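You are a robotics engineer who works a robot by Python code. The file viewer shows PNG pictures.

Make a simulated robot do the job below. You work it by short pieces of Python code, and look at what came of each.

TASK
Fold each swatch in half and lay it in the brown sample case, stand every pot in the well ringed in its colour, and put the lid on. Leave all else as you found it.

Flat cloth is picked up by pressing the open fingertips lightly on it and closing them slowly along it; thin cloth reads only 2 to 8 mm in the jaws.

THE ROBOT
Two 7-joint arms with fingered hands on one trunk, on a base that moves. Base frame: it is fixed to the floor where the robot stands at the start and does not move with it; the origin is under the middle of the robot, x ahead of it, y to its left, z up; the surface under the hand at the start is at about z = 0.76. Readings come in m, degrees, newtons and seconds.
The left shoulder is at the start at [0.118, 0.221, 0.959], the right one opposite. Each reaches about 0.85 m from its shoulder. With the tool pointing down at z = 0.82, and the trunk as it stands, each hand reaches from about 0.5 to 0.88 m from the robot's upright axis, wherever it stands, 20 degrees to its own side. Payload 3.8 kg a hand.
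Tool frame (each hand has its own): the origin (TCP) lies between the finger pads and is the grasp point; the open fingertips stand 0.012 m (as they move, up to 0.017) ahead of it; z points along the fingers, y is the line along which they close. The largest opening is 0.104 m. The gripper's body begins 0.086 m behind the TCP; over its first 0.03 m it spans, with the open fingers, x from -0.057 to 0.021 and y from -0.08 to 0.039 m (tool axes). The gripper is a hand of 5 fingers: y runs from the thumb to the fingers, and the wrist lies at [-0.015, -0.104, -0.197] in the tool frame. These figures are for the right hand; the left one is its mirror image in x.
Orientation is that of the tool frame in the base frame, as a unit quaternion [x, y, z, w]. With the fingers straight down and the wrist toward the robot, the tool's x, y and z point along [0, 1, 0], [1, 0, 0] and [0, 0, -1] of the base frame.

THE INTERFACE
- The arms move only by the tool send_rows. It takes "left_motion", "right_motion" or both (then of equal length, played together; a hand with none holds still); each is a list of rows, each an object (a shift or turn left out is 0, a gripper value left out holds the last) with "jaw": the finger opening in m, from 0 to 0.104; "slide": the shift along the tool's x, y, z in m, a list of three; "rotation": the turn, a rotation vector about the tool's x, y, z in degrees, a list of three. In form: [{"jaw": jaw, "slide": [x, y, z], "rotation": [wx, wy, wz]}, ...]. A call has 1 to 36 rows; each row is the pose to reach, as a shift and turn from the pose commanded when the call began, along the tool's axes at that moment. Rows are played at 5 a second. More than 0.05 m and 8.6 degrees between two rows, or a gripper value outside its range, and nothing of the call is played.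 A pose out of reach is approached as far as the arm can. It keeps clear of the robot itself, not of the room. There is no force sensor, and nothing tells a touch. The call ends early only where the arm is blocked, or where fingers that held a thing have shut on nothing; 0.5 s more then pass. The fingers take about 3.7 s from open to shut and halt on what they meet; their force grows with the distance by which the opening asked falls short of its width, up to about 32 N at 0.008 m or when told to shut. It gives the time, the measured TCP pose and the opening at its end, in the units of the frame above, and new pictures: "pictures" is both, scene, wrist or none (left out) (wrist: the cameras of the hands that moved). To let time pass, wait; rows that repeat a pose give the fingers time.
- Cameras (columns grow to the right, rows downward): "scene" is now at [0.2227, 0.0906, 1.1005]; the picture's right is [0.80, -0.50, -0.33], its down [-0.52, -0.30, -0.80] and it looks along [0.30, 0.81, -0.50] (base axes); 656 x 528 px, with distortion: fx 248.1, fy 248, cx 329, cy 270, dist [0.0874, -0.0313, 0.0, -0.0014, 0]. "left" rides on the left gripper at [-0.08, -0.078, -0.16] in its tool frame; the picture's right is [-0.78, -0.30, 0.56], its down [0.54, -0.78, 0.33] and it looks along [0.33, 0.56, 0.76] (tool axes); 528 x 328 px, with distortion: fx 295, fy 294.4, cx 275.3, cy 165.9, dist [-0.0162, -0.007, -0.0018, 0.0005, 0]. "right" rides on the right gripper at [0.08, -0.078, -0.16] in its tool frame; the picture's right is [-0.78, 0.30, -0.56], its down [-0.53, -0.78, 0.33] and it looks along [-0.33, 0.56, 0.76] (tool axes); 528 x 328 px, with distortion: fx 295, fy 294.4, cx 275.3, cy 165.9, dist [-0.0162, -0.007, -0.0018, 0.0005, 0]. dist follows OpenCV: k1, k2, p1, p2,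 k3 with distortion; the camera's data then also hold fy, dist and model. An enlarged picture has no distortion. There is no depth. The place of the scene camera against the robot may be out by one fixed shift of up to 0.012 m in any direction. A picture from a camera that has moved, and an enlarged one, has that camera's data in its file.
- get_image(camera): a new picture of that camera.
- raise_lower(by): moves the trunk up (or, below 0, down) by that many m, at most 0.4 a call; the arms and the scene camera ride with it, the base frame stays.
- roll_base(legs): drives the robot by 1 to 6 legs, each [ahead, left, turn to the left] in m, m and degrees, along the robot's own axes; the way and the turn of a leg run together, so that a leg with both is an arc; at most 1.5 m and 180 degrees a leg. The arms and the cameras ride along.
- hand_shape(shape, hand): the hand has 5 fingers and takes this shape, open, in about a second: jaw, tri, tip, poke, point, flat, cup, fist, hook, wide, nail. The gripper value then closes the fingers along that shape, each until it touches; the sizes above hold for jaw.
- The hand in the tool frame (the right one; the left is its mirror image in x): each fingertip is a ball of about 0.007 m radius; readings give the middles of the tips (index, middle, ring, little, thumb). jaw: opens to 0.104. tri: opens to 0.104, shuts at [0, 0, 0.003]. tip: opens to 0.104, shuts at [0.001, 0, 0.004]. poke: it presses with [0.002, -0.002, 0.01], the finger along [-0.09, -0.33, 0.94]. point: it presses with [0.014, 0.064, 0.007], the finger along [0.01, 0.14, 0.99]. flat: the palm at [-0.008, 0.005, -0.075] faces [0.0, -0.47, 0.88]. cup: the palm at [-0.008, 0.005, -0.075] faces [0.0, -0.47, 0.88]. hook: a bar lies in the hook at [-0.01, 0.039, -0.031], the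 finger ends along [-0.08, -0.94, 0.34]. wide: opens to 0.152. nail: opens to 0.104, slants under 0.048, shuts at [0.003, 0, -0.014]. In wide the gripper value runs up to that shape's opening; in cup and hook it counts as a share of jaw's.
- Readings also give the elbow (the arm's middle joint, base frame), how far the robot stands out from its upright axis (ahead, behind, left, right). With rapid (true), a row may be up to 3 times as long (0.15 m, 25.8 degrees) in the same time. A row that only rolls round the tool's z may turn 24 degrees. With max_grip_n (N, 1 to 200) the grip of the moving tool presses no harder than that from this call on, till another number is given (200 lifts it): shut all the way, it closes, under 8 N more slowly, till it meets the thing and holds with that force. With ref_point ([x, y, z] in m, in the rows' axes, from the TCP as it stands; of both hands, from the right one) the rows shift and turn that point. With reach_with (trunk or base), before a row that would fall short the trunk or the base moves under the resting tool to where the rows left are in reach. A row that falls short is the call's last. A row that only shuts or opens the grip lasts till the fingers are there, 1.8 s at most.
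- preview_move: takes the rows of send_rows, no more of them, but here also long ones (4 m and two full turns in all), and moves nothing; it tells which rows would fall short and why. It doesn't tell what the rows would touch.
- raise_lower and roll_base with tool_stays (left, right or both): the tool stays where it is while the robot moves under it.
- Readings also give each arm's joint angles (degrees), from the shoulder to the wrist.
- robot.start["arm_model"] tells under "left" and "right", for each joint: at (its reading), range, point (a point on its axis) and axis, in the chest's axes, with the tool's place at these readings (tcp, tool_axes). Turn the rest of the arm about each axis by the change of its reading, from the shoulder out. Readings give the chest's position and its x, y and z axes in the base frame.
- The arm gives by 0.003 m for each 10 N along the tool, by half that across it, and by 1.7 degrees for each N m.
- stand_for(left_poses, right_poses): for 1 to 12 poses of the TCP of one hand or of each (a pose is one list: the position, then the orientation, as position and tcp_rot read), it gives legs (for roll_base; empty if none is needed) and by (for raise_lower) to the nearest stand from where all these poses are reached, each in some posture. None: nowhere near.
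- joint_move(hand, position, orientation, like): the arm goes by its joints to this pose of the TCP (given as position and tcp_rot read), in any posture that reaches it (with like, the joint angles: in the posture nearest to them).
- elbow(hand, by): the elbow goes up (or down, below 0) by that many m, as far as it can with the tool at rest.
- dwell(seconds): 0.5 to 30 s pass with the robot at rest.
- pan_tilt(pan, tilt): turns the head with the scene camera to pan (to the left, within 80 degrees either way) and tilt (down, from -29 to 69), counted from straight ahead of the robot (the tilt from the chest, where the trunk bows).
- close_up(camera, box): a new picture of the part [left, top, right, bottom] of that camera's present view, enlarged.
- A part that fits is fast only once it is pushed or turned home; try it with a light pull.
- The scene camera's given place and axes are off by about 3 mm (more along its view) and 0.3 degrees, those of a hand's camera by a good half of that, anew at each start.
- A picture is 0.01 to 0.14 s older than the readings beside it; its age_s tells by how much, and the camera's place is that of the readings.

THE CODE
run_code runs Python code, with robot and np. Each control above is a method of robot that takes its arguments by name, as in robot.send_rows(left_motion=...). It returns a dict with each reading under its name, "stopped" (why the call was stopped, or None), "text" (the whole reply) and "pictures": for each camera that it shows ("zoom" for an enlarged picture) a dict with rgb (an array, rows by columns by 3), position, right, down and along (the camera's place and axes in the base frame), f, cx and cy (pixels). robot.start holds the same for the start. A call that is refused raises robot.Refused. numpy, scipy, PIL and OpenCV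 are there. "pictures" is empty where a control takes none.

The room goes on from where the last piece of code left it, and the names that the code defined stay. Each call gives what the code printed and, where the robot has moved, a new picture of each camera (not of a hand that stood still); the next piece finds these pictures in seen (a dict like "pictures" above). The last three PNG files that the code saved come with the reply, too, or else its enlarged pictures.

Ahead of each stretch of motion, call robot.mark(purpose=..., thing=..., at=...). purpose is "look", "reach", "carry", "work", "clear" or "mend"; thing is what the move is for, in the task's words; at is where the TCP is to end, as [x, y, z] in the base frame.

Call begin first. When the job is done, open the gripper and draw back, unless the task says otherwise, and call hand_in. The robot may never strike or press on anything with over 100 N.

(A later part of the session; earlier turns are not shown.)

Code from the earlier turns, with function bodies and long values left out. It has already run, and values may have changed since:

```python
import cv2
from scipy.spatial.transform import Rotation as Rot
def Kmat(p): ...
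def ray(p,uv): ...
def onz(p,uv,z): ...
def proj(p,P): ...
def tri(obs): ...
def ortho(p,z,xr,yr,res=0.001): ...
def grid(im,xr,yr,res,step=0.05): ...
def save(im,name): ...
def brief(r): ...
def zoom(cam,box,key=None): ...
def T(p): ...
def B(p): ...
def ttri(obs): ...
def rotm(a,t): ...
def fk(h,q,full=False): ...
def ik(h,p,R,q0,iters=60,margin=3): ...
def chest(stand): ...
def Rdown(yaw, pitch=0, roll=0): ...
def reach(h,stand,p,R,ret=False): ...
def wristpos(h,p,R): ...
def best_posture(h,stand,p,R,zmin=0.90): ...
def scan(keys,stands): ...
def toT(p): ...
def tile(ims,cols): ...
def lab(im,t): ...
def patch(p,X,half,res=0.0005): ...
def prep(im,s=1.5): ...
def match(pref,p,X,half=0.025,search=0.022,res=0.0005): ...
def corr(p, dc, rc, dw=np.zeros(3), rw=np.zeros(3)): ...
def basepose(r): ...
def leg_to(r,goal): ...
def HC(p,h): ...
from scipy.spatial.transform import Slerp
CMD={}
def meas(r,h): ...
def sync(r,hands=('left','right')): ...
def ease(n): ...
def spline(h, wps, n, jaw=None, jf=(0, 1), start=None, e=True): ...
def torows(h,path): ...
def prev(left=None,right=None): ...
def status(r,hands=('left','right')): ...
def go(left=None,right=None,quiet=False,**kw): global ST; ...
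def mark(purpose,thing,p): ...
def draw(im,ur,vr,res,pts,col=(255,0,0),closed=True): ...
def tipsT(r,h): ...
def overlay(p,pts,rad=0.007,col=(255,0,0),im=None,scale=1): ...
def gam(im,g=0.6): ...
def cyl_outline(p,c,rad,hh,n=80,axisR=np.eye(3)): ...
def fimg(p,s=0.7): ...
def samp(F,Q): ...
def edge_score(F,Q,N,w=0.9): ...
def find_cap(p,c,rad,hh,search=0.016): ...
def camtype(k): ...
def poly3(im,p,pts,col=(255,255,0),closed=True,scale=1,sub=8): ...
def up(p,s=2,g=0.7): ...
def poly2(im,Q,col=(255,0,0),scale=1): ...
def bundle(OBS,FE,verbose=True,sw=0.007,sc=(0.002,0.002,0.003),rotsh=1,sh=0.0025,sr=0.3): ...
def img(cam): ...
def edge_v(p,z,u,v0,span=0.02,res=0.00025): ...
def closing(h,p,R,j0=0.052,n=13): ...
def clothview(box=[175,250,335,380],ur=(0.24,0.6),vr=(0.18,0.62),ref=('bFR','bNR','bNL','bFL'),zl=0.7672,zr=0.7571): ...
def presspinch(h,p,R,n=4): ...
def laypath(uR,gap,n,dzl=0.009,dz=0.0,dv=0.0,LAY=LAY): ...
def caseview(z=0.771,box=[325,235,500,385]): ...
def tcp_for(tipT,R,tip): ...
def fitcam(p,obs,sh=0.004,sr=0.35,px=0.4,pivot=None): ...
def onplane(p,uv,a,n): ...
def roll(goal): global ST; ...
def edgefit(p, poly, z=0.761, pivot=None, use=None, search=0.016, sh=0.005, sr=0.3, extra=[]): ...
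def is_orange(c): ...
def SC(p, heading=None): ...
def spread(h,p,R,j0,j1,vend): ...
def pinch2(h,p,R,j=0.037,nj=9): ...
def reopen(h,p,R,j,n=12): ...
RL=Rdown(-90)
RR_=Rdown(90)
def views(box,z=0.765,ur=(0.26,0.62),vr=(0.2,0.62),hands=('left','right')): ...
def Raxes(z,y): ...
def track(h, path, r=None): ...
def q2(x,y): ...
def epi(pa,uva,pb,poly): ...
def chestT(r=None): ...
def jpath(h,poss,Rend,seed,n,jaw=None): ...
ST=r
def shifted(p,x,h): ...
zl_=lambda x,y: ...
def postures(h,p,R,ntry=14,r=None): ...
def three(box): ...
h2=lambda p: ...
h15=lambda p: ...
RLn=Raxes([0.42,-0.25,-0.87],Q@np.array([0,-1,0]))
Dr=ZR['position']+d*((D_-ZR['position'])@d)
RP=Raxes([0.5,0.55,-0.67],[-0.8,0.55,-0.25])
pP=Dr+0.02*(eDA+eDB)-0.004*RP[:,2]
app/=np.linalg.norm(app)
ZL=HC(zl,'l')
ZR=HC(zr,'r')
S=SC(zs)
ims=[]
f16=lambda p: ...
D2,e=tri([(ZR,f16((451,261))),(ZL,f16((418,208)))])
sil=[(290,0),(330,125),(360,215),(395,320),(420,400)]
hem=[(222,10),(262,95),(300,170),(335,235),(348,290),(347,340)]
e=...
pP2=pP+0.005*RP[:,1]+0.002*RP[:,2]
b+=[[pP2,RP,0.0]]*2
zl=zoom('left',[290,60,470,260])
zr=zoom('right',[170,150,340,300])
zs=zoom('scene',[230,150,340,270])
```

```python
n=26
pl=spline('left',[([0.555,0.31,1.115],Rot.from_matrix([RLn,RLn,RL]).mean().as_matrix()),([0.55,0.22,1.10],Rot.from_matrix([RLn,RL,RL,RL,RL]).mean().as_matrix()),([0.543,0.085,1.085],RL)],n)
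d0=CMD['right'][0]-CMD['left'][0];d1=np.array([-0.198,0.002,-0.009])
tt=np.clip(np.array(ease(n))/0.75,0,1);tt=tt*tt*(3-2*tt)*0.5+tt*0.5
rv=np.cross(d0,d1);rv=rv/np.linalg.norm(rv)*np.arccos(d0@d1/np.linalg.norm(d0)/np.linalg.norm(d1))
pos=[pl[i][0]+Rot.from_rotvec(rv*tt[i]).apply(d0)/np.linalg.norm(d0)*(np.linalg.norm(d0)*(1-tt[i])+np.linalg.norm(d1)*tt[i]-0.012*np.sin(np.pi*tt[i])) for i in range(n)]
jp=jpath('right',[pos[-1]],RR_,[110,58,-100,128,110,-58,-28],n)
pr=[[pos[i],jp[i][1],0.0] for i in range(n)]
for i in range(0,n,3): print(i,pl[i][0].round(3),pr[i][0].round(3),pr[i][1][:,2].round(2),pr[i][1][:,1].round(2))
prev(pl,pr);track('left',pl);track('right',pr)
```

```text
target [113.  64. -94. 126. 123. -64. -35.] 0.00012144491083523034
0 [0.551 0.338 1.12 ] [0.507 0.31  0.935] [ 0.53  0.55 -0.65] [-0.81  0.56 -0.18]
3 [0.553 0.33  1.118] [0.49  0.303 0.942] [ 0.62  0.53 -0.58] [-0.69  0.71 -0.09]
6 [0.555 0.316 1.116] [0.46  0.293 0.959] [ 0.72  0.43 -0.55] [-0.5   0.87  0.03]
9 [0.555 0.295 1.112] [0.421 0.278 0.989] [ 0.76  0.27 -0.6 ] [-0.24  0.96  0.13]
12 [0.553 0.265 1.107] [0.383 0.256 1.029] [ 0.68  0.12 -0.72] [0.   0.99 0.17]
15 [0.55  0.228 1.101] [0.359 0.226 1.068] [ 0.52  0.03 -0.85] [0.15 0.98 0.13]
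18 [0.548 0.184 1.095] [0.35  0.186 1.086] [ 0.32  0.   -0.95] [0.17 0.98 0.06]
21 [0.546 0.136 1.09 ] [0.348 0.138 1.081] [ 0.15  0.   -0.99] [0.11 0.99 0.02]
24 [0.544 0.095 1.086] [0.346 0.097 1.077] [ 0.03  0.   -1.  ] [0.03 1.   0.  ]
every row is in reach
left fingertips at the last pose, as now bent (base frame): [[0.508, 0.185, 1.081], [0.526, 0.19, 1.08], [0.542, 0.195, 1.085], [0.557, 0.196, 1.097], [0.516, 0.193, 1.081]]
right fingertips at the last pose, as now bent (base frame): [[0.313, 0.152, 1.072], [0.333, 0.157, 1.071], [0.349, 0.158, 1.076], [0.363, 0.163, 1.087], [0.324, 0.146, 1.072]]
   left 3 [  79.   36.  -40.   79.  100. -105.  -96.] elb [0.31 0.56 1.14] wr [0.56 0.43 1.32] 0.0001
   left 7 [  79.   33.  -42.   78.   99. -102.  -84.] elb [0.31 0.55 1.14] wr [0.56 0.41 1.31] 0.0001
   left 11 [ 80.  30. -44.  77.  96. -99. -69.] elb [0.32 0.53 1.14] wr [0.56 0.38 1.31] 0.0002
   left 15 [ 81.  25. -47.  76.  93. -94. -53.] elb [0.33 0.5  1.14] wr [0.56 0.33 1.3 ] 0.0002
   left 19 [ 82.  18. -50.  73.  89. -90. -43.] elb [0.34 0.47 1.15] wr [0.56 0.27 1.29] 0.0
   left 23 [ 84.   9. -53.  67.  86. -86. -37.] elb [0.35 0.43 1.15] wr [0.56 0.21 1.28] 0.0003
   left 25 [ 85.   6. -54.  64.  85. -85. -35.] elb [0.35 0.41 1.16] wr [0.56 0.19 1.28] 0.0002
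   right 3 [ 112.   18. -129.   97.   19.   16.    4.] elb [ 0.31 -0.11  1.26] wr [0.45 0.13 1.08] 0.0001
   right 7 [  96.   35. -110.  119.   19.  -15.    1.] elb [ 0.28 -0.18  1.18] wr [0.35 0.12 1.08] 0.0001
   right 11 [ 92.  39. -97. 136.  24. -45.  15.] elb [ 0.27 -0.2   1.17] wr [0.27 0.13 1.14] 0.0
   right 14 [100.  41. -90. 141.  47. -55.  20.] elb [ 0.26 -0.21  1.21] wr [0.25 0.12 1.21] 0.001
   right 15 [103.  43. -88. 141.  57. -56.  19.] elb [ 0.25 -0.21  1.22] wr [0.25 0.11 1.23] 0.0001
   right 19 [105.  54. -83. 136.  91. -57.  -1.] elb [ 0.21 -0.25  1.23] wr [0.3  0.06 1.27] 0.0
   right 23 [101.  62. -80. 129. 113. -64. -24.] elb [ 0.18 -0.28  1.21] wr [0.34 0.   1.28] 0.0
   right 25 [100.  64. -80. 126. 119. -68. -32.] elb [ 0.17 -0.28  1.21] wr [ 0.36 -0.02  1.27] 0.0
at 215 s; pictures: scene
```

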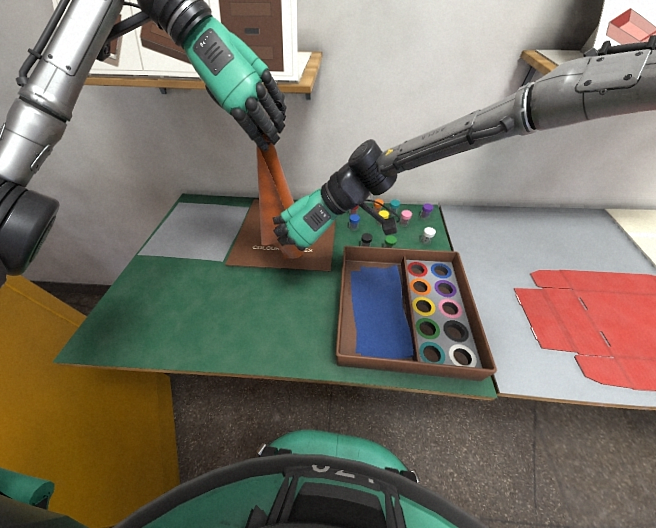

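```python
pl=spline('left',[([0.575,0.31,1.10],Rot.from_matrix([RLn,RLn,RL]).mean().as_matrix()),([0.57,0.22,1.095],Rot.from_matrix([RLn,RL,RL,RL,RL]).mean().as_matrix()),([0.543,0.085,1.085],RL)],n)
pos=[pl[i][0]+Rot.from_rotvec(rv*tt[i]).apply(d0)/np.linalg.norm(d0)*(np.linalg.norm(d0)*(1-tt[i])+np.linalg.norm(d1)*tt[i]-0.012*np.sin(np.pi*tt[i])) for i in range(n)]
Ra=Raxes([0.62,0.42,-0.66],[-0.5,0.86,0.05]);Rb=Raxes([0.45,0.08,-0.89],[-0.05,1,0.08])
sl=Slerp([0,0.25,0.55,1],Rot.from_matrix([RP,Ra,Rb,RR_]))(np.clip(ease(n),0,1)).as_matrix()
pr=[[pos[i],sl[i],0.0] for i in range(n)]
prev(pl,pr);track('left',pl);track('right',pr)
print([round(float(np.linalg.norm(a[0]-b[0])),3) for a,b in zip(pl,pr)])
```

```text
every row is in reach
left fingertips at the last pose, as now bent (base frame): [[0.508, 0.185, 1.081], [0.526, 0.19, 1.08], [0.542, 0.195, 1.085], [0.557, 0.196, 1.097], [0.516, 0.193, 1.081]]
right fingertips at the last pose, as now bent (base frame): [[0.313, 0.152, 1.072], [0.333, 0.157, 1.071], [0.349, 0.158, 1.076], [0.363, 0.163, 1.087], [0.324, 0.146, 1.072]]
   left 3 [  79.   35.  -41.   76.   99. -105.  -99.] elb [0.31 0.55 1.14] wr [0.57 0.43 1.31] 0.0001
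   left 7 [  80.   31.  -43.   72.   97. -102.  -88.] elb [0.32 0.54 1.14] wr [0.58 0.41 1.3 ] 0.0001
   left 11 [ 81.  27. -45.  71.  95. -98. -73.] elb [0.33 0.52 1.14] wr [0.58 0.38 1.3 ] 0.0002
   left 15 [ 82.  22. -47.  69.  92. -94. -56.] elb [0.34 0.49 1.15] wr [0.58 0.33 1.29] 0.0002
   left 19 [ 83.  16. -50.  68.  89. -90. -46.] elb [0.34 0.46 1.15] wr [0.58 0.27 1.29] 0.0003
   left 23 [ 84.   9. -53.  65.  86. -87. -38.] elb [0.35 0.42 1.15] wr [0.56 0.21 1.28] 0.0002
   left 25 [ 85.   6. -54.  63.  85. -85. -35.] elb [0.35 0.41 1.16] wr [0.56 0.19 1.28] 0.0002
   right 3 [ 115.   11. -134.   89.   19.   24.   11.] elb [ 0.31 -0.08  1.27] wr [0.47 0.14 1.08] 0.0
   right 7 [ 112.   25. -125.  108.   26.    4.   11.] elb [ 0.3  -0.14  1.25] wr [0.41 0.12 1.09] 0.0001
   right 11 [ 132.   25. -129.  123.   44.   -9.   27.] elb [ 0.26 -0.14  1.34] wr [0.34 0.13 1.17] 0.0001
   right 15 [ 165.   13. -144.  128.   43.   11.   63.] elb [ 0.16 -0.08  1.45] wr [0.33 0.11 1.25] 0.0002
   right 19 [ 163.   30. -144.  127.   -7.   27.  110.] elb [ 0.15 -0.16  1.43] wr [0.34 0.06 1.28] 0.0
   right 23 [ 159.   44. -144.  126.  -23.   41.  120.] elb [ 0.14 -0.22  1.38] wr [0.36 0.   1.27] 0.0
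   right 25 [ 158.   49. -144.  126.  -27.   47.  122.] elb [ 0.14 -0.24  1.36] wr [ 0.36 -0.02  1.27] 0.0003
[0.192, 0.191, 0.19, 0.189, 0.188, 0.187, 0.185, 0.184, 0.183, 0.183, 0.184, 0.185, 0.187, 0.189, 0.192, 0.194, 0.196, 0.198, 0.198, 0.198, 0.198, 0.198, 0.198, 0.198, 0.198, 0.198]
at 215 s; pictures: scene
```

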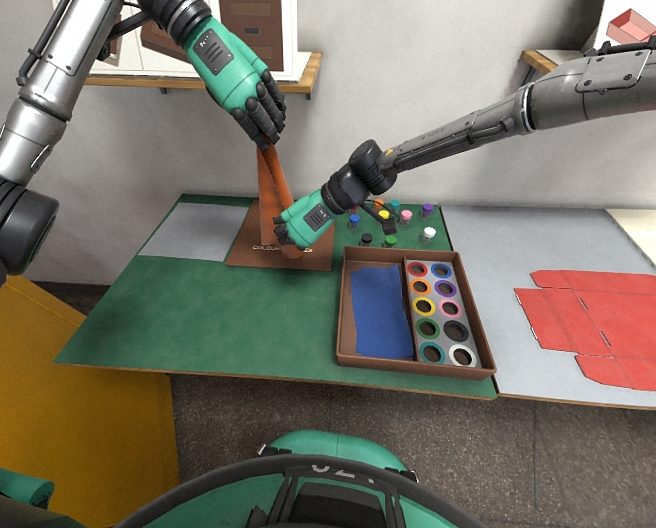

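```python
pl=spline('left',[([0.58,0.31,1.10],Rot.from_matrix([RLn,RLn,RL]).mean().as_matrix()),([0.58,0.22,1.09],Rot.from_matrix([RLn,RL,RL,RL,RL]).mean().as_matrix()),([0.543,0.085,1.085],RL)],n)
pos=[pl[i][0]+Rot.from_rotvec(rv*tt[i]).apply(d0)/np.linalg.norm(d0)*(np.linalg.norm(d0)*(1-tt[i])+np.linalg.norm(d1)*tt[i]-0.012*np.sin(np.pi*tt[i])) for i in range(n)]
pr=[[pos[i],jp[i][1],0.0] for i in range(n)]
prev(pl,pr);track('right',pr)
print([(pr[i][0]+pr[i][1]@np.array([0.08,-0.078,-0.16])).round(2) for i in range(6,n,3)])
print({k:ST[k] for k in ST if 'stands' in k or 'out' in k})
```

```text
every row is in reach
left fingertips at the last pose, as now bent (base frame): [[0.508, 0.185, 1.081], [0.526, 0.19, 1.08], [0.542, 0.195, 1.085], [0.557, 0.196, 1.097], [0.516, 0.193, 1.081]]
right fingertips at the last pose, as now bent (base frame): [[0.313, 0.152, 1.072], [0.333, 0.157, 1.071], [0.349, 0.158, 1.076], [0.363, 0.163, 1.087], [0.324, 0.146, 1.072]]
   right 3 [ 110.   17. -129.   93.   19.   18.    4.] elb [ 0.31 -0.1   1.25] wr [0.46 0.13 1.07] 0.0001
   right 7 [  94.   33. -110.  112.   20.  -11.   -1.] elb [ 0.28 -0.18  1.18] wr [0.38 0.12 1.07] 0.0001
   right 11 [ 89.  39. -97. 131.  24. -41.  12.] elb [ 0.27 -0.2   1.16] wr [0.3  0.13 1.13] 0.0
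   right 15 [101.  43. -89. 136.  57. -52.  14.] elb [ 0.26 -0.22  1.22] wr [0.28 0.11 1.22] 0.0
   right 19 [105.  53. -85. 132.  92. -55.  -5.] elb [ 0.22 -0.25  1.23] wr [0.32 0.06 1.27] 0.0
   right 23 [102.  61. -82. 128. 113. -63. -25.] elb [ 0.18 -0.28  1.22] wr [0.35 0.   1.27] 0.0
   right 25 [101.  64. -81. 126. 119. -68. -32.] elb [ 0.17 -0.28  1.21] wr [ 0.36 -0.02  1.27] 0.0
[array([0.37, 0.14, 0.96]), array([0.29, 0.16, 1.  ]), array([0.24, 0.17, 1.06]), array([0.23, 0.16, 1.14]), array([0.24, 0.12, 1.2 ]), array([0.25, 0.07, 1.22]), array([0.26, 0.02, 1.23])]
{"right joints allow a turn about the tool's z of": [130.0, -200.0], 'stands out': [0.59, 0.34, 0.46, 0.33]}
at 215 s; pictures: scene
```

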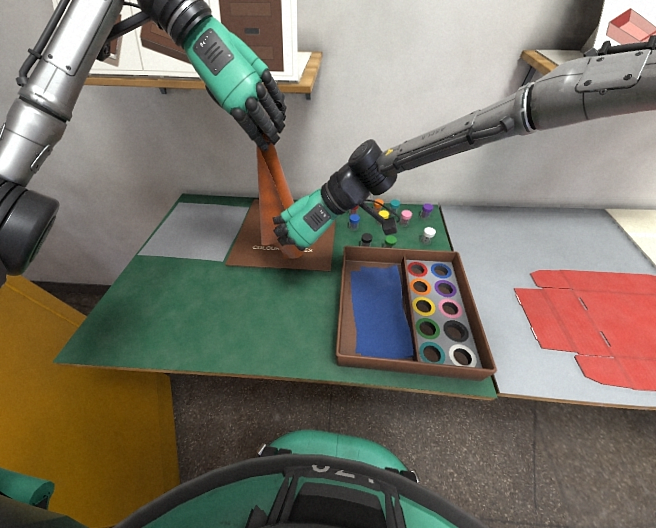

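```python
mark('carry','orange swatch',pr[-1][0])
r=go(pl,pr)
S,L,Rr=three([290,100,520,380])
```

```text
t 221.0 stopped None [("left joints allow a turn about the tool's z of", [30.0, -150.0]), ("right joints allow a turn about the tool's z of", [50.0, -160.0])]
left p [0.5417 0.0832 1.0859] err mm [-1.3 -1.8  0.9] rot err [ 0.2 -0.1 -0. ] w 0.0 q [85.3, 6.0, -54.5, 63.8, 85.5, -84.9, -34.7] elb [0.35 0.41 1.16]
   tips [[-0.0078, 0.004, 0.0053], [0.0108, 0.0022, 0.0046], [0.0277, 0.0003, -0.0001], [0.0429, 0.0028, -0.0121], [0.0006, -0.0031, 0.0042]]
right p [0.3457 0.0867 1.0759] err mm [ 0.7 -0.3 -0.1] rot err [ 0.3 -0.1  0.1] w 0.0 q [102.6, 64.1, -82.7, 125.7, 119.9, -67.0, -32.7] elb [ 0.17 -0.28  1.22]
   tips [[0.0083, 0.0004, 0.0032], [-0.0114, 0.0038, 0.0058], [-0.0279, 0.0005, -0.0005], [-0.0416, 0.0021, -0.0122], [-0.001, -0.0048, 0.003]]
chest [0.0045 0.1969 1.1958] base [ 0.0074  0.1992 -2.9   ]
at 222 s; pictures: scene, right, left, o1.png
```

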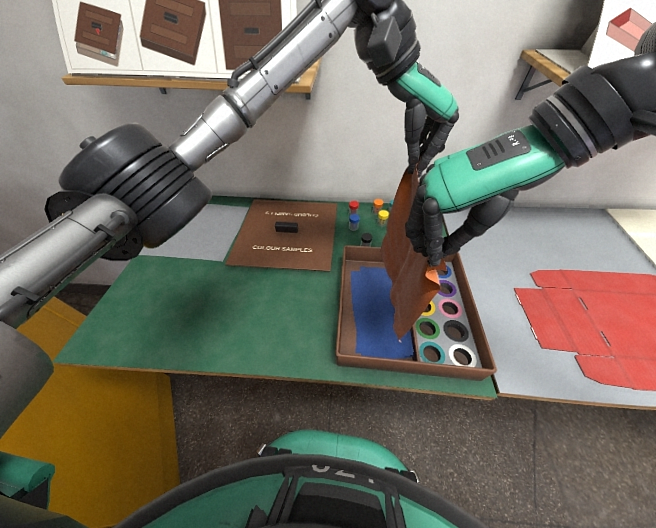

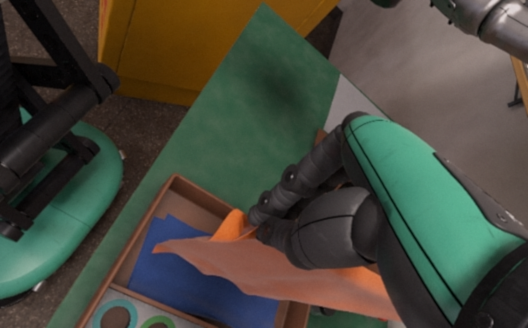

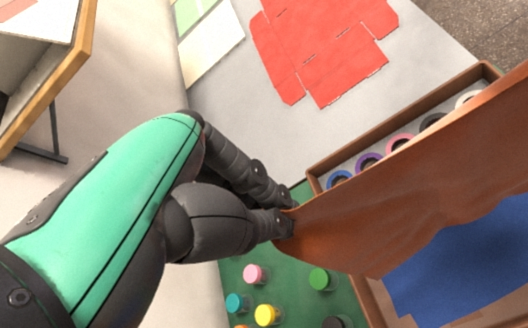

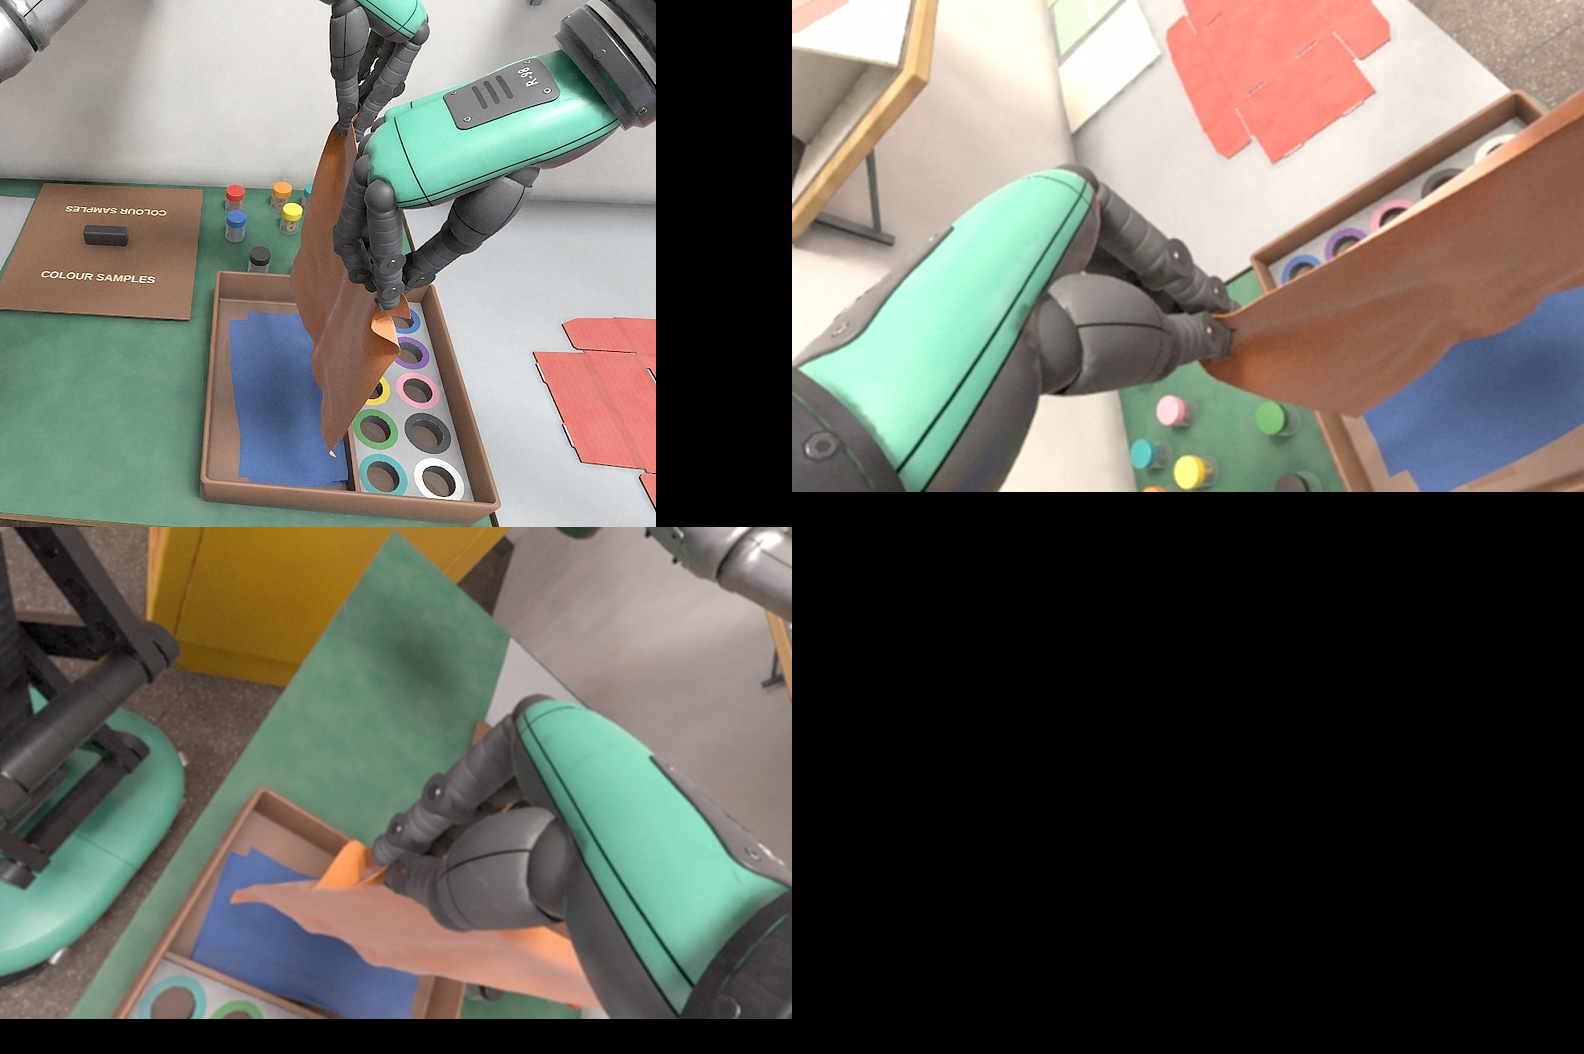

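```python
B_,e=tri([(S,(333,456)),(Rr,(231/1.5,(903-527)/1.5))]);print('B',B_,e,B_-CMD['right'][0])
C_,e=epi(L,((1357-792)/1.5,416/1.5),S,[(300,220),(295,260),(292,290),(298,315),(312,340)]);print('C',C_,e,C_-CMD['left'][0],proj(S,C_))
for uv in [(1400,385),(1450,340),(1500,330),(1560,295)]:
    X,e=epi(L,((uv[0]-792)/1.5,uv[1]/1.5),S,[(292,290),(298,315),(314,345),(312,372),(322,395),(320,420),(333,456)]);print(X.round(3),e)
zr=zoom('right',[190,170,310,270]);zs=zoom('scene',[400,230,470,300])
save(gam(cv2.resize(zr['rgb'],None,fx=1.6,fy=1.6,interpolation=cv2.INTER_CUBIC),0.6),'a1.png');save(gam(zs['rgb'],0.6),'a2.png')
```

```text
B [0.3202 0.0766 0.8738] [0.0023, 0.0023] [-0.0248 -0.0104 -0.2022]
C [0.5661 0.0984 0.8324] [0.0031, 0.0031] [ 0.0231  0.0134 -0.2526] [[289.673  289.1236]]
[0.517 0.098 0.86 ] [0.0, 0.0]
[0.468 0.084 0.86 ] [0.0, 0.0]
[0.44  0.103 0.917] [0.0, 0.0]
[0.407 0.106 0.945] [0.0001, 0.0001]
at 222 s; pictures: a1.png, a2.png
```

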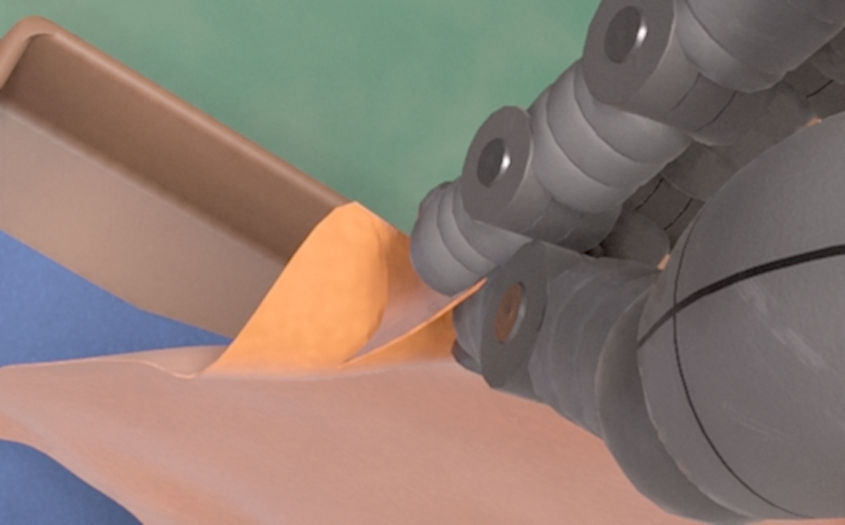

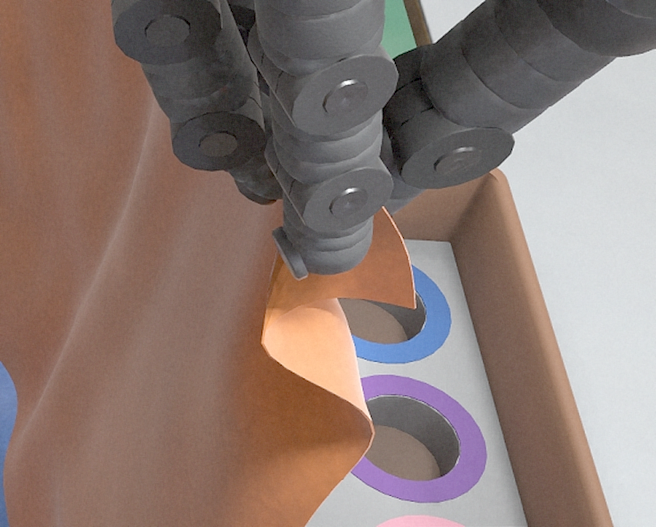

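```python
W=[(0.062,1.015,0.024),(0.066,0.98,0.029),(0.105,0.955,0.029),(0.15,0.915,0.027)]
n=14
pr=spline('right',[([0.348,v,z],RR_) for v,z,dz in W],n);pl=spline('left',[([0.543,v-0.002,z+dz],RL) for v,z,dz in W],n)
track('right',pr)
mark('work','orange swatch',pr[-1][0])
r=go(pl,pr)
S,L,Rr=three([310,190,490,385])
```

```text
right 3 [ 98.  68. -86. 127. 117. -64. -39.] elb [ 0.15 -0.29  1.2 ] wr [ 0.36 -0.04  1.23] 0.0
   right 7 [ 92.  66. -91. 127. 108. -57. -39.] elb [ 0.17 -0.29  1.18] wr [ 0.36 -0.02  1.16] 0.0
   right 11 [ 89.  55. -95. 125.  99. -50. -30.] elb [ 0.21 -0.26  1.17] wr [0.36 0.03 1.13] 0.0
   right 13 [ 88.  52. -97. 123.  96. -48. -28.] elb [ 0.22 -0.25  1.16] wr [0.36 0.05 1.11] 0.0002
t 225.7 stopped None [("left joints allow a turn about the tool's z of", [50.0, -190.0]), ("right joints allow a turn about the tool's z of", [160.0, -170.0])]
left p [0.5425 0.1474 0.9428] err mm [-0.5 -0.6  0.8] rot err [ 0.3 -0.  -0. ] w 0.0 q [69.0, 18.5, -57.4, 74.2, 83.2, -76.1, -42.6] elb [0.32 0.47 1.08]
   tips [[-0.0078, 0.004, 0.0053], [0.0108, 0.0022, 0.0046], [0.0277, 0.0003, -0.0001], [0.0429, 0.0028, -0.0121], [0.0006, -0.0031, 0.0042]]
right p [0.348  0.15   0.9142] err mm [ 0.  -0.  -0.8] rot err [ 0.2 -0.1  0.1] w 0.0 q [88.4, 52.3, -97.2, 123.8, 95.8, -47.6, -28.0] elb [ 0.22 -0.25  1.16]
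   tips [[0.0083, 0.0004, 0.0032], [-0.0114, 0.0038, 0.0058], [-0.0279, 0.0005, -0.0005], [-0.0416, 0.0021, -0.0122], [-0.001, -0.0048, 0.003]]
chest [0.0048 0.1975 1.1953] base [ 0.0074  0.1992 -2.9   ]
at 226 s; pictures: scene, right, left, o1.png
```

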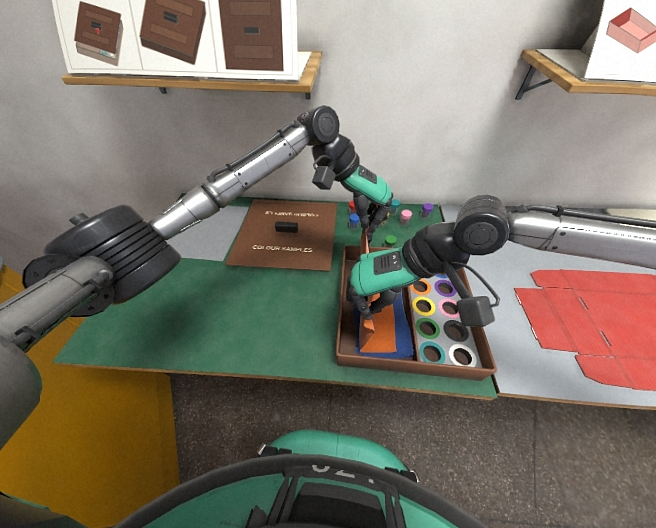

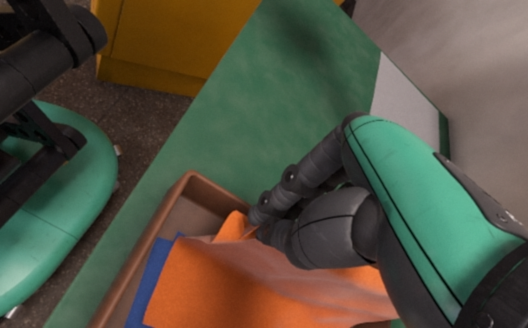

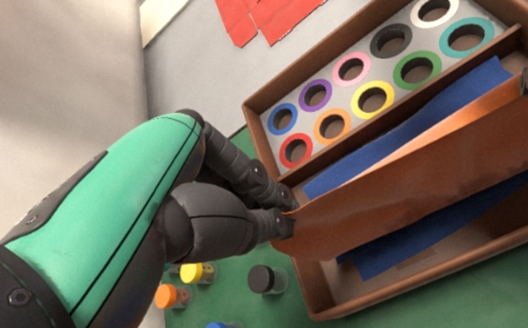

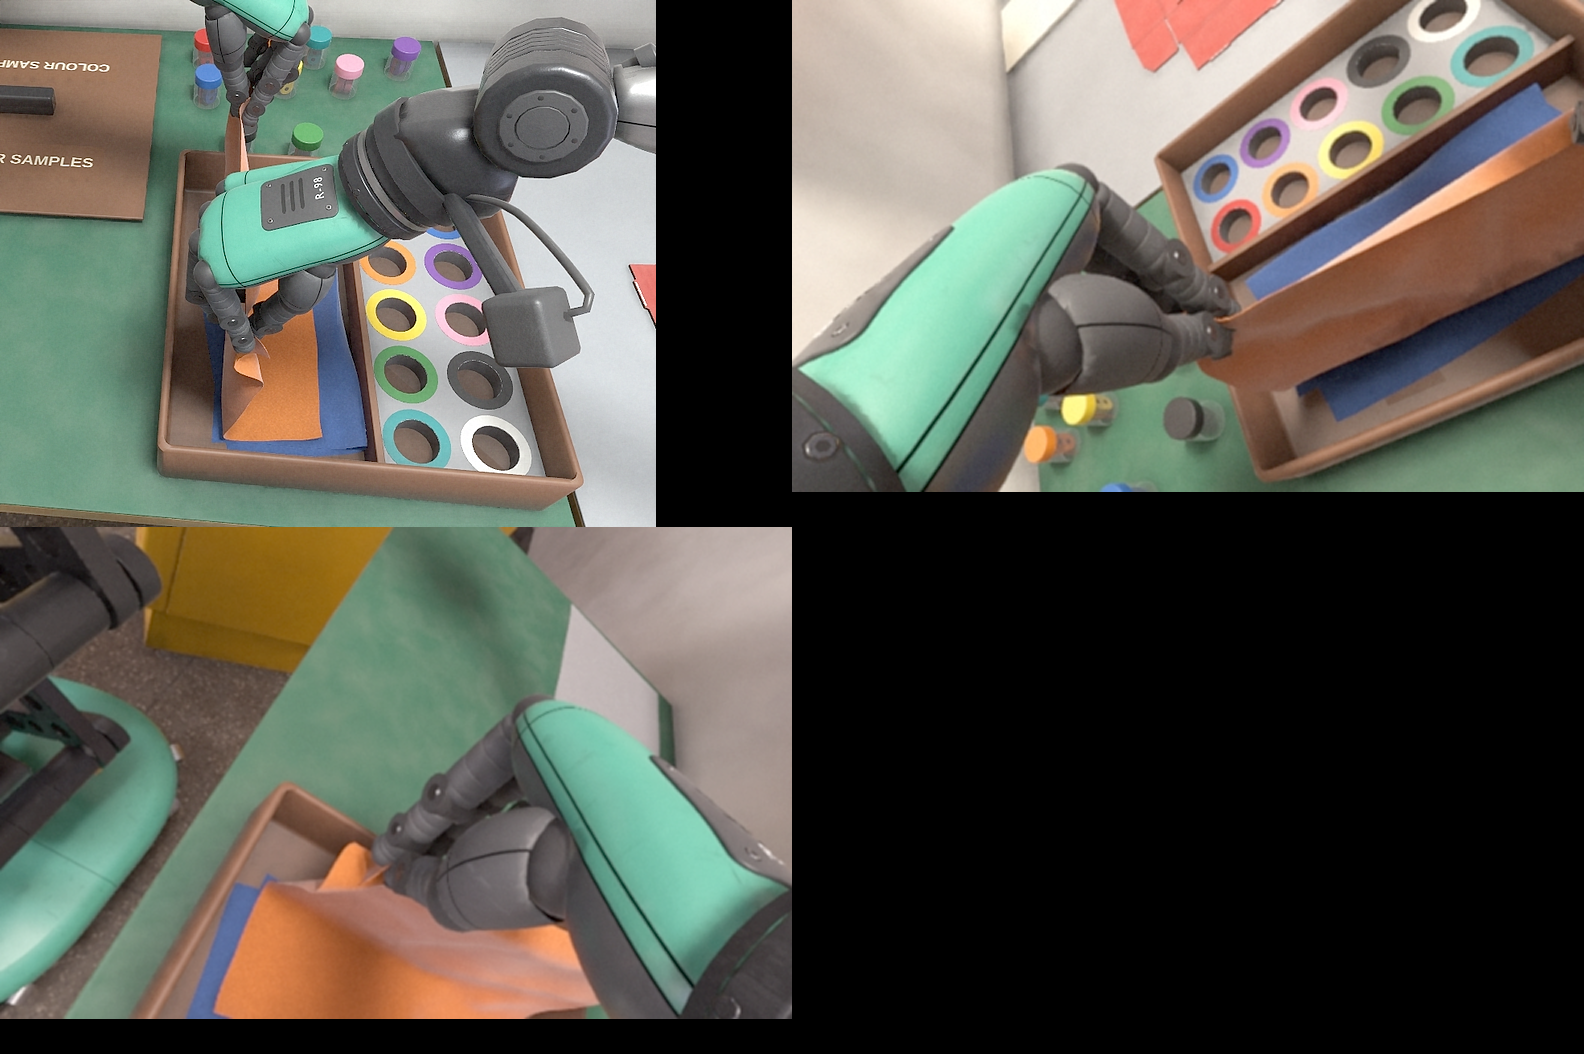

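```python
print(onz(S,[(321,438),(318,390),(316,345),(313,315),(226,438),(366,449),(212,440)],0.774).round(3))
print('case near corners',onz(S,[(160,447),(582,480)],0.82).round(3))
print(onz(L,[((a-792)/1.5,b/1.5) for a,b in [(1305,278),(1400,210),(1450,185),(1510,145),(1560,118),(1247,282),(1540,85),(1337,420),(1297,388)]],0.7825).round(3))
print('wells',onz(L,[((a-792)/1.5,b/1.5) for a,b in [(1236,226),(1350,150),(1492,58)]],0.7935).round(3))
print(onz(Rr,[(a/1.5,(b-527)/1.5) for a,b in [(216,1012),(265,885)]],0.772).round(3))
```

```text
[[0.338 0.071 0.774]
 [0.379 0.07  0.774]
 [0.421 0.069 0.774]
 [0.452 0.069 0.774]
 [0.332 0.147 0.774]
 [0.332 0.036 0.774]
 [0.329 0.158 0.774]]
case near corners [[ 0.304  0.198  0.82 ]
 [ 0.305 -0.098  0.82 ]]
[[0.531 0.073 0.782]
 [0.445 0.065 0.782]
 [0.409 0.069 0.782]
 [0.365 0.067 0.782]
 [0.334 0.069 0.782]
 [0.577 0.048 0.782]
 [0.326 0.04  0.782]
 [0.556 0.176 0.782]
 [0.574 0.145 0.782]]
wells [[0.562 0.001 0.794]
 [0.449 0.003 0.794]
 [0.337 0.007 0.794]]
[[0.339 0.072 0.772]
 [0.33  0.149 0.772]]
at 226 s; pictures: none, as the robot has not moved
```

```python
RL10=Raxes([0.17,0,-0.985],[0,-1,0])
WR=[(0.350,0.168,0.882),(0.353,0.16,0.85),(0.355,0.137,0.823),(0.356,0.114,0.806)]
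WL=[(0.547,0.170,0.905),(0.551,0.16,0.872),(0.553,0.13,0.842),(0.554,0.10,0.823)]
n=12
pr=spline('right',[(w,RR_) for w in WR],n);pl=spline('left',[(w,RL10 if i>0 else Raxes([0.08,0,-1],[0,-1,0])) for i,w in enumerate(WL)],n)
mark('work','orange swatch',pr[-1][0])
r=go(pl,pr)
S,L,Rr=three([320,220,470,385])
```

```text
t 229.3 stopped None [("left joints allow a turn about the tool's z of", [40.0, -100.0]), ("right joints allow a turn about the tool's z of", [130.0, -170.0])]
left p [0.5537 0.1    0.8233] err mm [-0.3  0.   0.3] rot err [ 0.2 -0.1 -0.1] w 0.0 q [59.7, 11.5, -62.7, 66.6, 70.7, -58.2, -50.0] elb [0.3  0.44 1.03]
   tips [[-0.0078, 0.004, 0.0053], [0.0108, 0.0022, 0.0046], [0.0277, 0.0003, -0.0001], [0.0429, 0.0028, -0.0121], [0.0006, -0.0031, 0.0042]]
right p [0.3558 0.1136 0.8056] err mm [-0.2 -0.4 -0.4] rot err [ 0.2 -0.   0.1] w 0.0 q [78.5, 52.9, -104.1, 113.9, 94.3, -38.4, -42.8] elb [ 0.21 -0.25  1.13]
   tips [[0.0083, 0.0004, 0.0032], [-0.0114, 0.0038, 0.0058], [-0.0279, 0.0005, -0.0005], [-0.0416, 0.0021, -0.0122], [-0.001, -0.0048, 0.003]]
chest [0.0044 0.1972 1.1958] base [ 0.0074  0.1992 -2.9   ]
at 229 s; pictures: scene, right, left, o1.png
```

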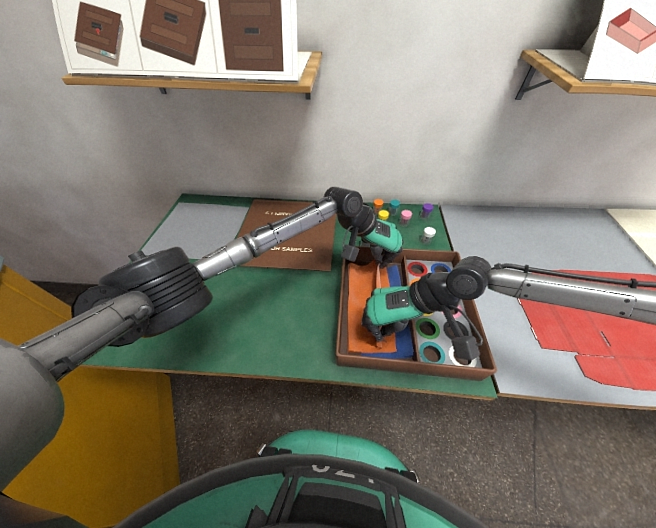

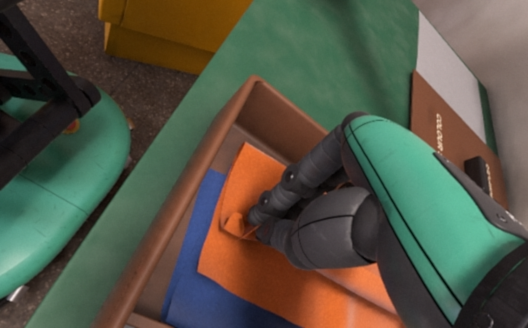

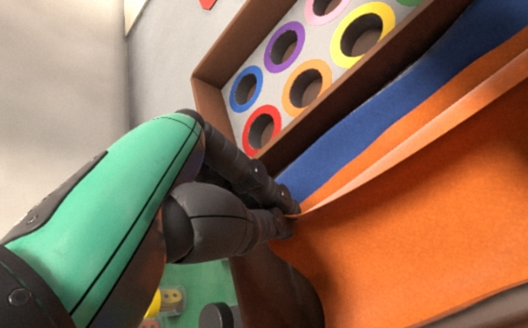

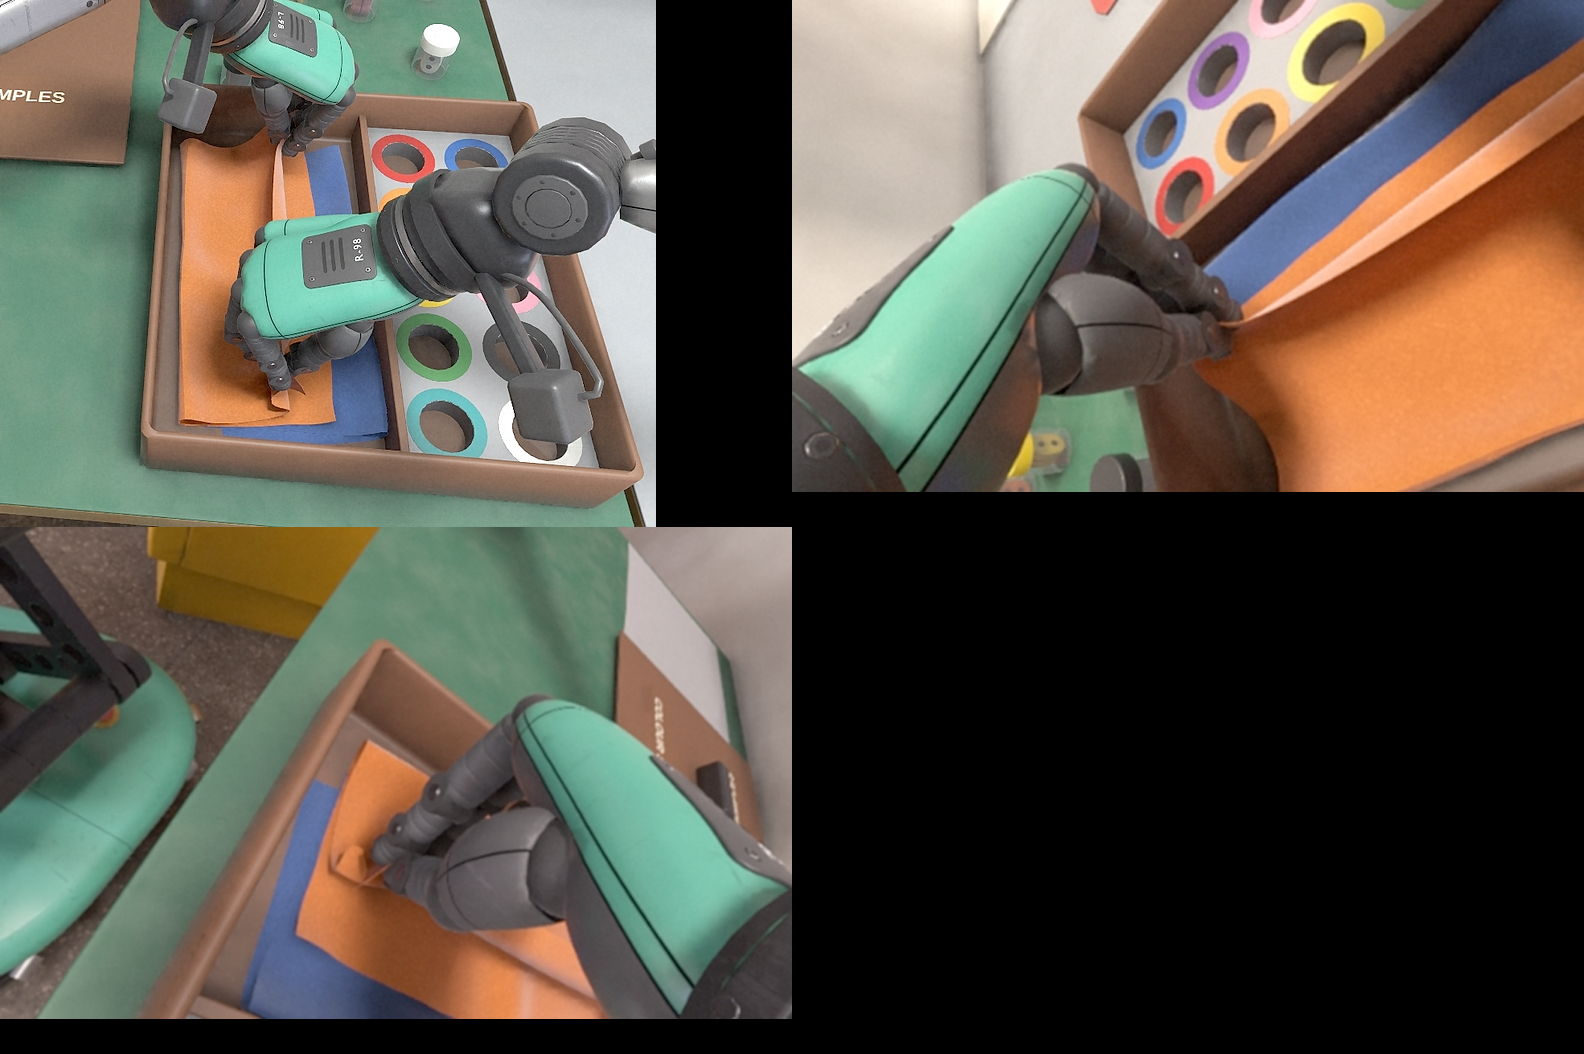

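```python
print('fold',onz(S,[(181,422),(180,330),(180,230),(181,143)],0.773).round(3))
print('hem',onz(S,[(335,421),(332,370),(313,205),(305,160)],0.774).round(3))
print('blue',onz(S,[(386,434),(340,150),(222,433)],0.773).round(3))
print('case',onz(S,[(141,432),(643,478),(165,88),(531,104)],0.82).round(3))
print('R',onz(Rr,[(a/1.5,(b-527)/1.5) for a,b in [(297,935),(368,740)]],0.772).round(3))
print('L',onz(L,[((a-792)/1.5,b/1.5) for a,b in [(1278,490),(1420,488),(1583,405),(1255,300),(1400,180),(1560,55)]],0.7825).round(3))
```

```text
fold [[0.33  0.174 0.773]
 [0.399 0.177 0.773]
 [0.487 0.181 0.773]
 [0.577 0.183 0.773]]
hem [[0.339 0.07  0.774]
 [0.376 0.069 0.774]
 [0.519 0.073 0.774]
 [0.566 0.077 0.774]]
blue [[0.333 0.036 0.773]
 [0.58  0.046 0.773]
 [0.325 0.146 0.773]]
case [[ 0.304  0.2    0.82 ]
 [ 0.301 -0.098  0.82 ]
 [ 0.598  0.2    0.82 ]
 [ 0.602 -0.101  0.82 ]]
R [[0.338 0.072 0.772]
 [0.329 0.181 0.772]]
L [[0.58  0.161 0.782]
 [0.52  0.179 0.782]
 [0.461 0.175 0.782]
 [0.552 0.078 0.782]
 [0.463 0.073 0.782]
 [0.394 0.072 0.782]]
at 229 s; pictures: none, as the robot has not moved
```

```python
WR=[(0.355,0.145,0.838),(0.353,0.178,0.86),(0.353,0.198,0.843),(0.355,0.172,0.821),(0.357,0.142,0.802)]
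WL=[(0.553,0.14,0.858),(0.551,0.181,0.894),(0.551,0.200,0.876),(0.553,0.166,0.848),(0.555,0.124,0.819)]
n=16
pr=spline('right',[(w,RR_) for w in WR],n,e=False);pl=spline('left',[(w,RL10) for i,w in enumerate(WL)],n,e=False)
for a,b in zip(pl,pr): print(a[0].round(3),b[0].round(3))
```

```text
[0.554 0.111 0.832] [0.356 0.121 0.815]
[0.554 0.122 0.842] [0.356 0.129 0.823]
[0.553 0.132 0.851] [0.355 0.137 0.831]
[0.553 0.143 0.861] [0.355 0.145 0.838]
[0.552 0.154 0.873] [0.354 0.154 0.846]
[0.552 0.165 0.885] [0.354 0.164 0.854]
[0.551 0.175 0.893] [0.353 0.174 0.859]
[0.551 0.187 0.892] [0.353 0.183 0.859]
[0.551 0.199 0.88 ] [0.353 0.194 0.85 ]
[0.551 0.197 0.87 ] [0.353 0.198 0.842]
[0.552 0.186 0.861] [0.353 0.192 0.834]
[0.553 0.171 0.852] [0.354 0.181 0.827]
[0.553 0.16  0.843] [0.355 0.171 0.82 ]
[0.554 0.148 0.835] [0.356 0.161 0.814]
[0.554 0.136 0.827] [0.356 0.152 0.808]
[0.555 0.124 0.819] [0.357 0.142 0.802]
at 229 s; pictures: none, as the robot has not moved
```

```python
WR=[(0.355,0.145,0.838),(0.353,0.178,0.862),(0.353,0.198,0.848),(0.355,0.172,0.826),(0.357,0.142,0.802)]
pr=spline('right',[(w,RR_) for w in WR],n,e=False)
mark('work','orange swatch',pr[-1][0])
r=go(pl,pr)
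S,L,Rr=three([320,220,470,385])
```

```text
t 232.9 stopped None [("left joints allow a turn about the tool's z of", [40.0, -100.0]), ("right joints allow a turn about the tool's z of", [130.0, -170.0])]
left p [0.5542 0.1236 0.819 ] err mm [-0.8 -0.4  0. ] rot err [ 0.3 -0.2 -0.1] w 0.0 q [58.5, 15.1, -61.8, 69.2, 71.8, -58.7, -51.5] elb [0.3  0.45 1.03]
   tips [[-0.0078, 0.004, 0.0053], [0.0108, 0.0022, 0.0046], [0.0277, 0.0003, -0.0001], [0.0429, 0.0028, -0.0121], [0.0006, -0.0031, 0.0042]]
right p [0.3567 0.1422 0.8015] err mm [-0.3  0.2 -0.5] rot err [ 0.3 -0.   0.1] w 0.0 q [77.8, 47.9, -103.9, 112.5, 90.4, -37.7, -37.2] elb [ 0.23 -0.23  1.12]
   tips [[0.0083, 0.0004, 0.0032], [-0.0114, 0.0038, 0.0058], [-0.0279, 0.0005, -0.0005], [-0.0436, 0.0024, -0.0117], [-0.001, -0.0048, 0.003]]
chest [0.005  0.1966 1.1954] base [ 0.0074  0.1992 -2.9   ]
at 233 s; pictures: scene, right, left, o1.png
```

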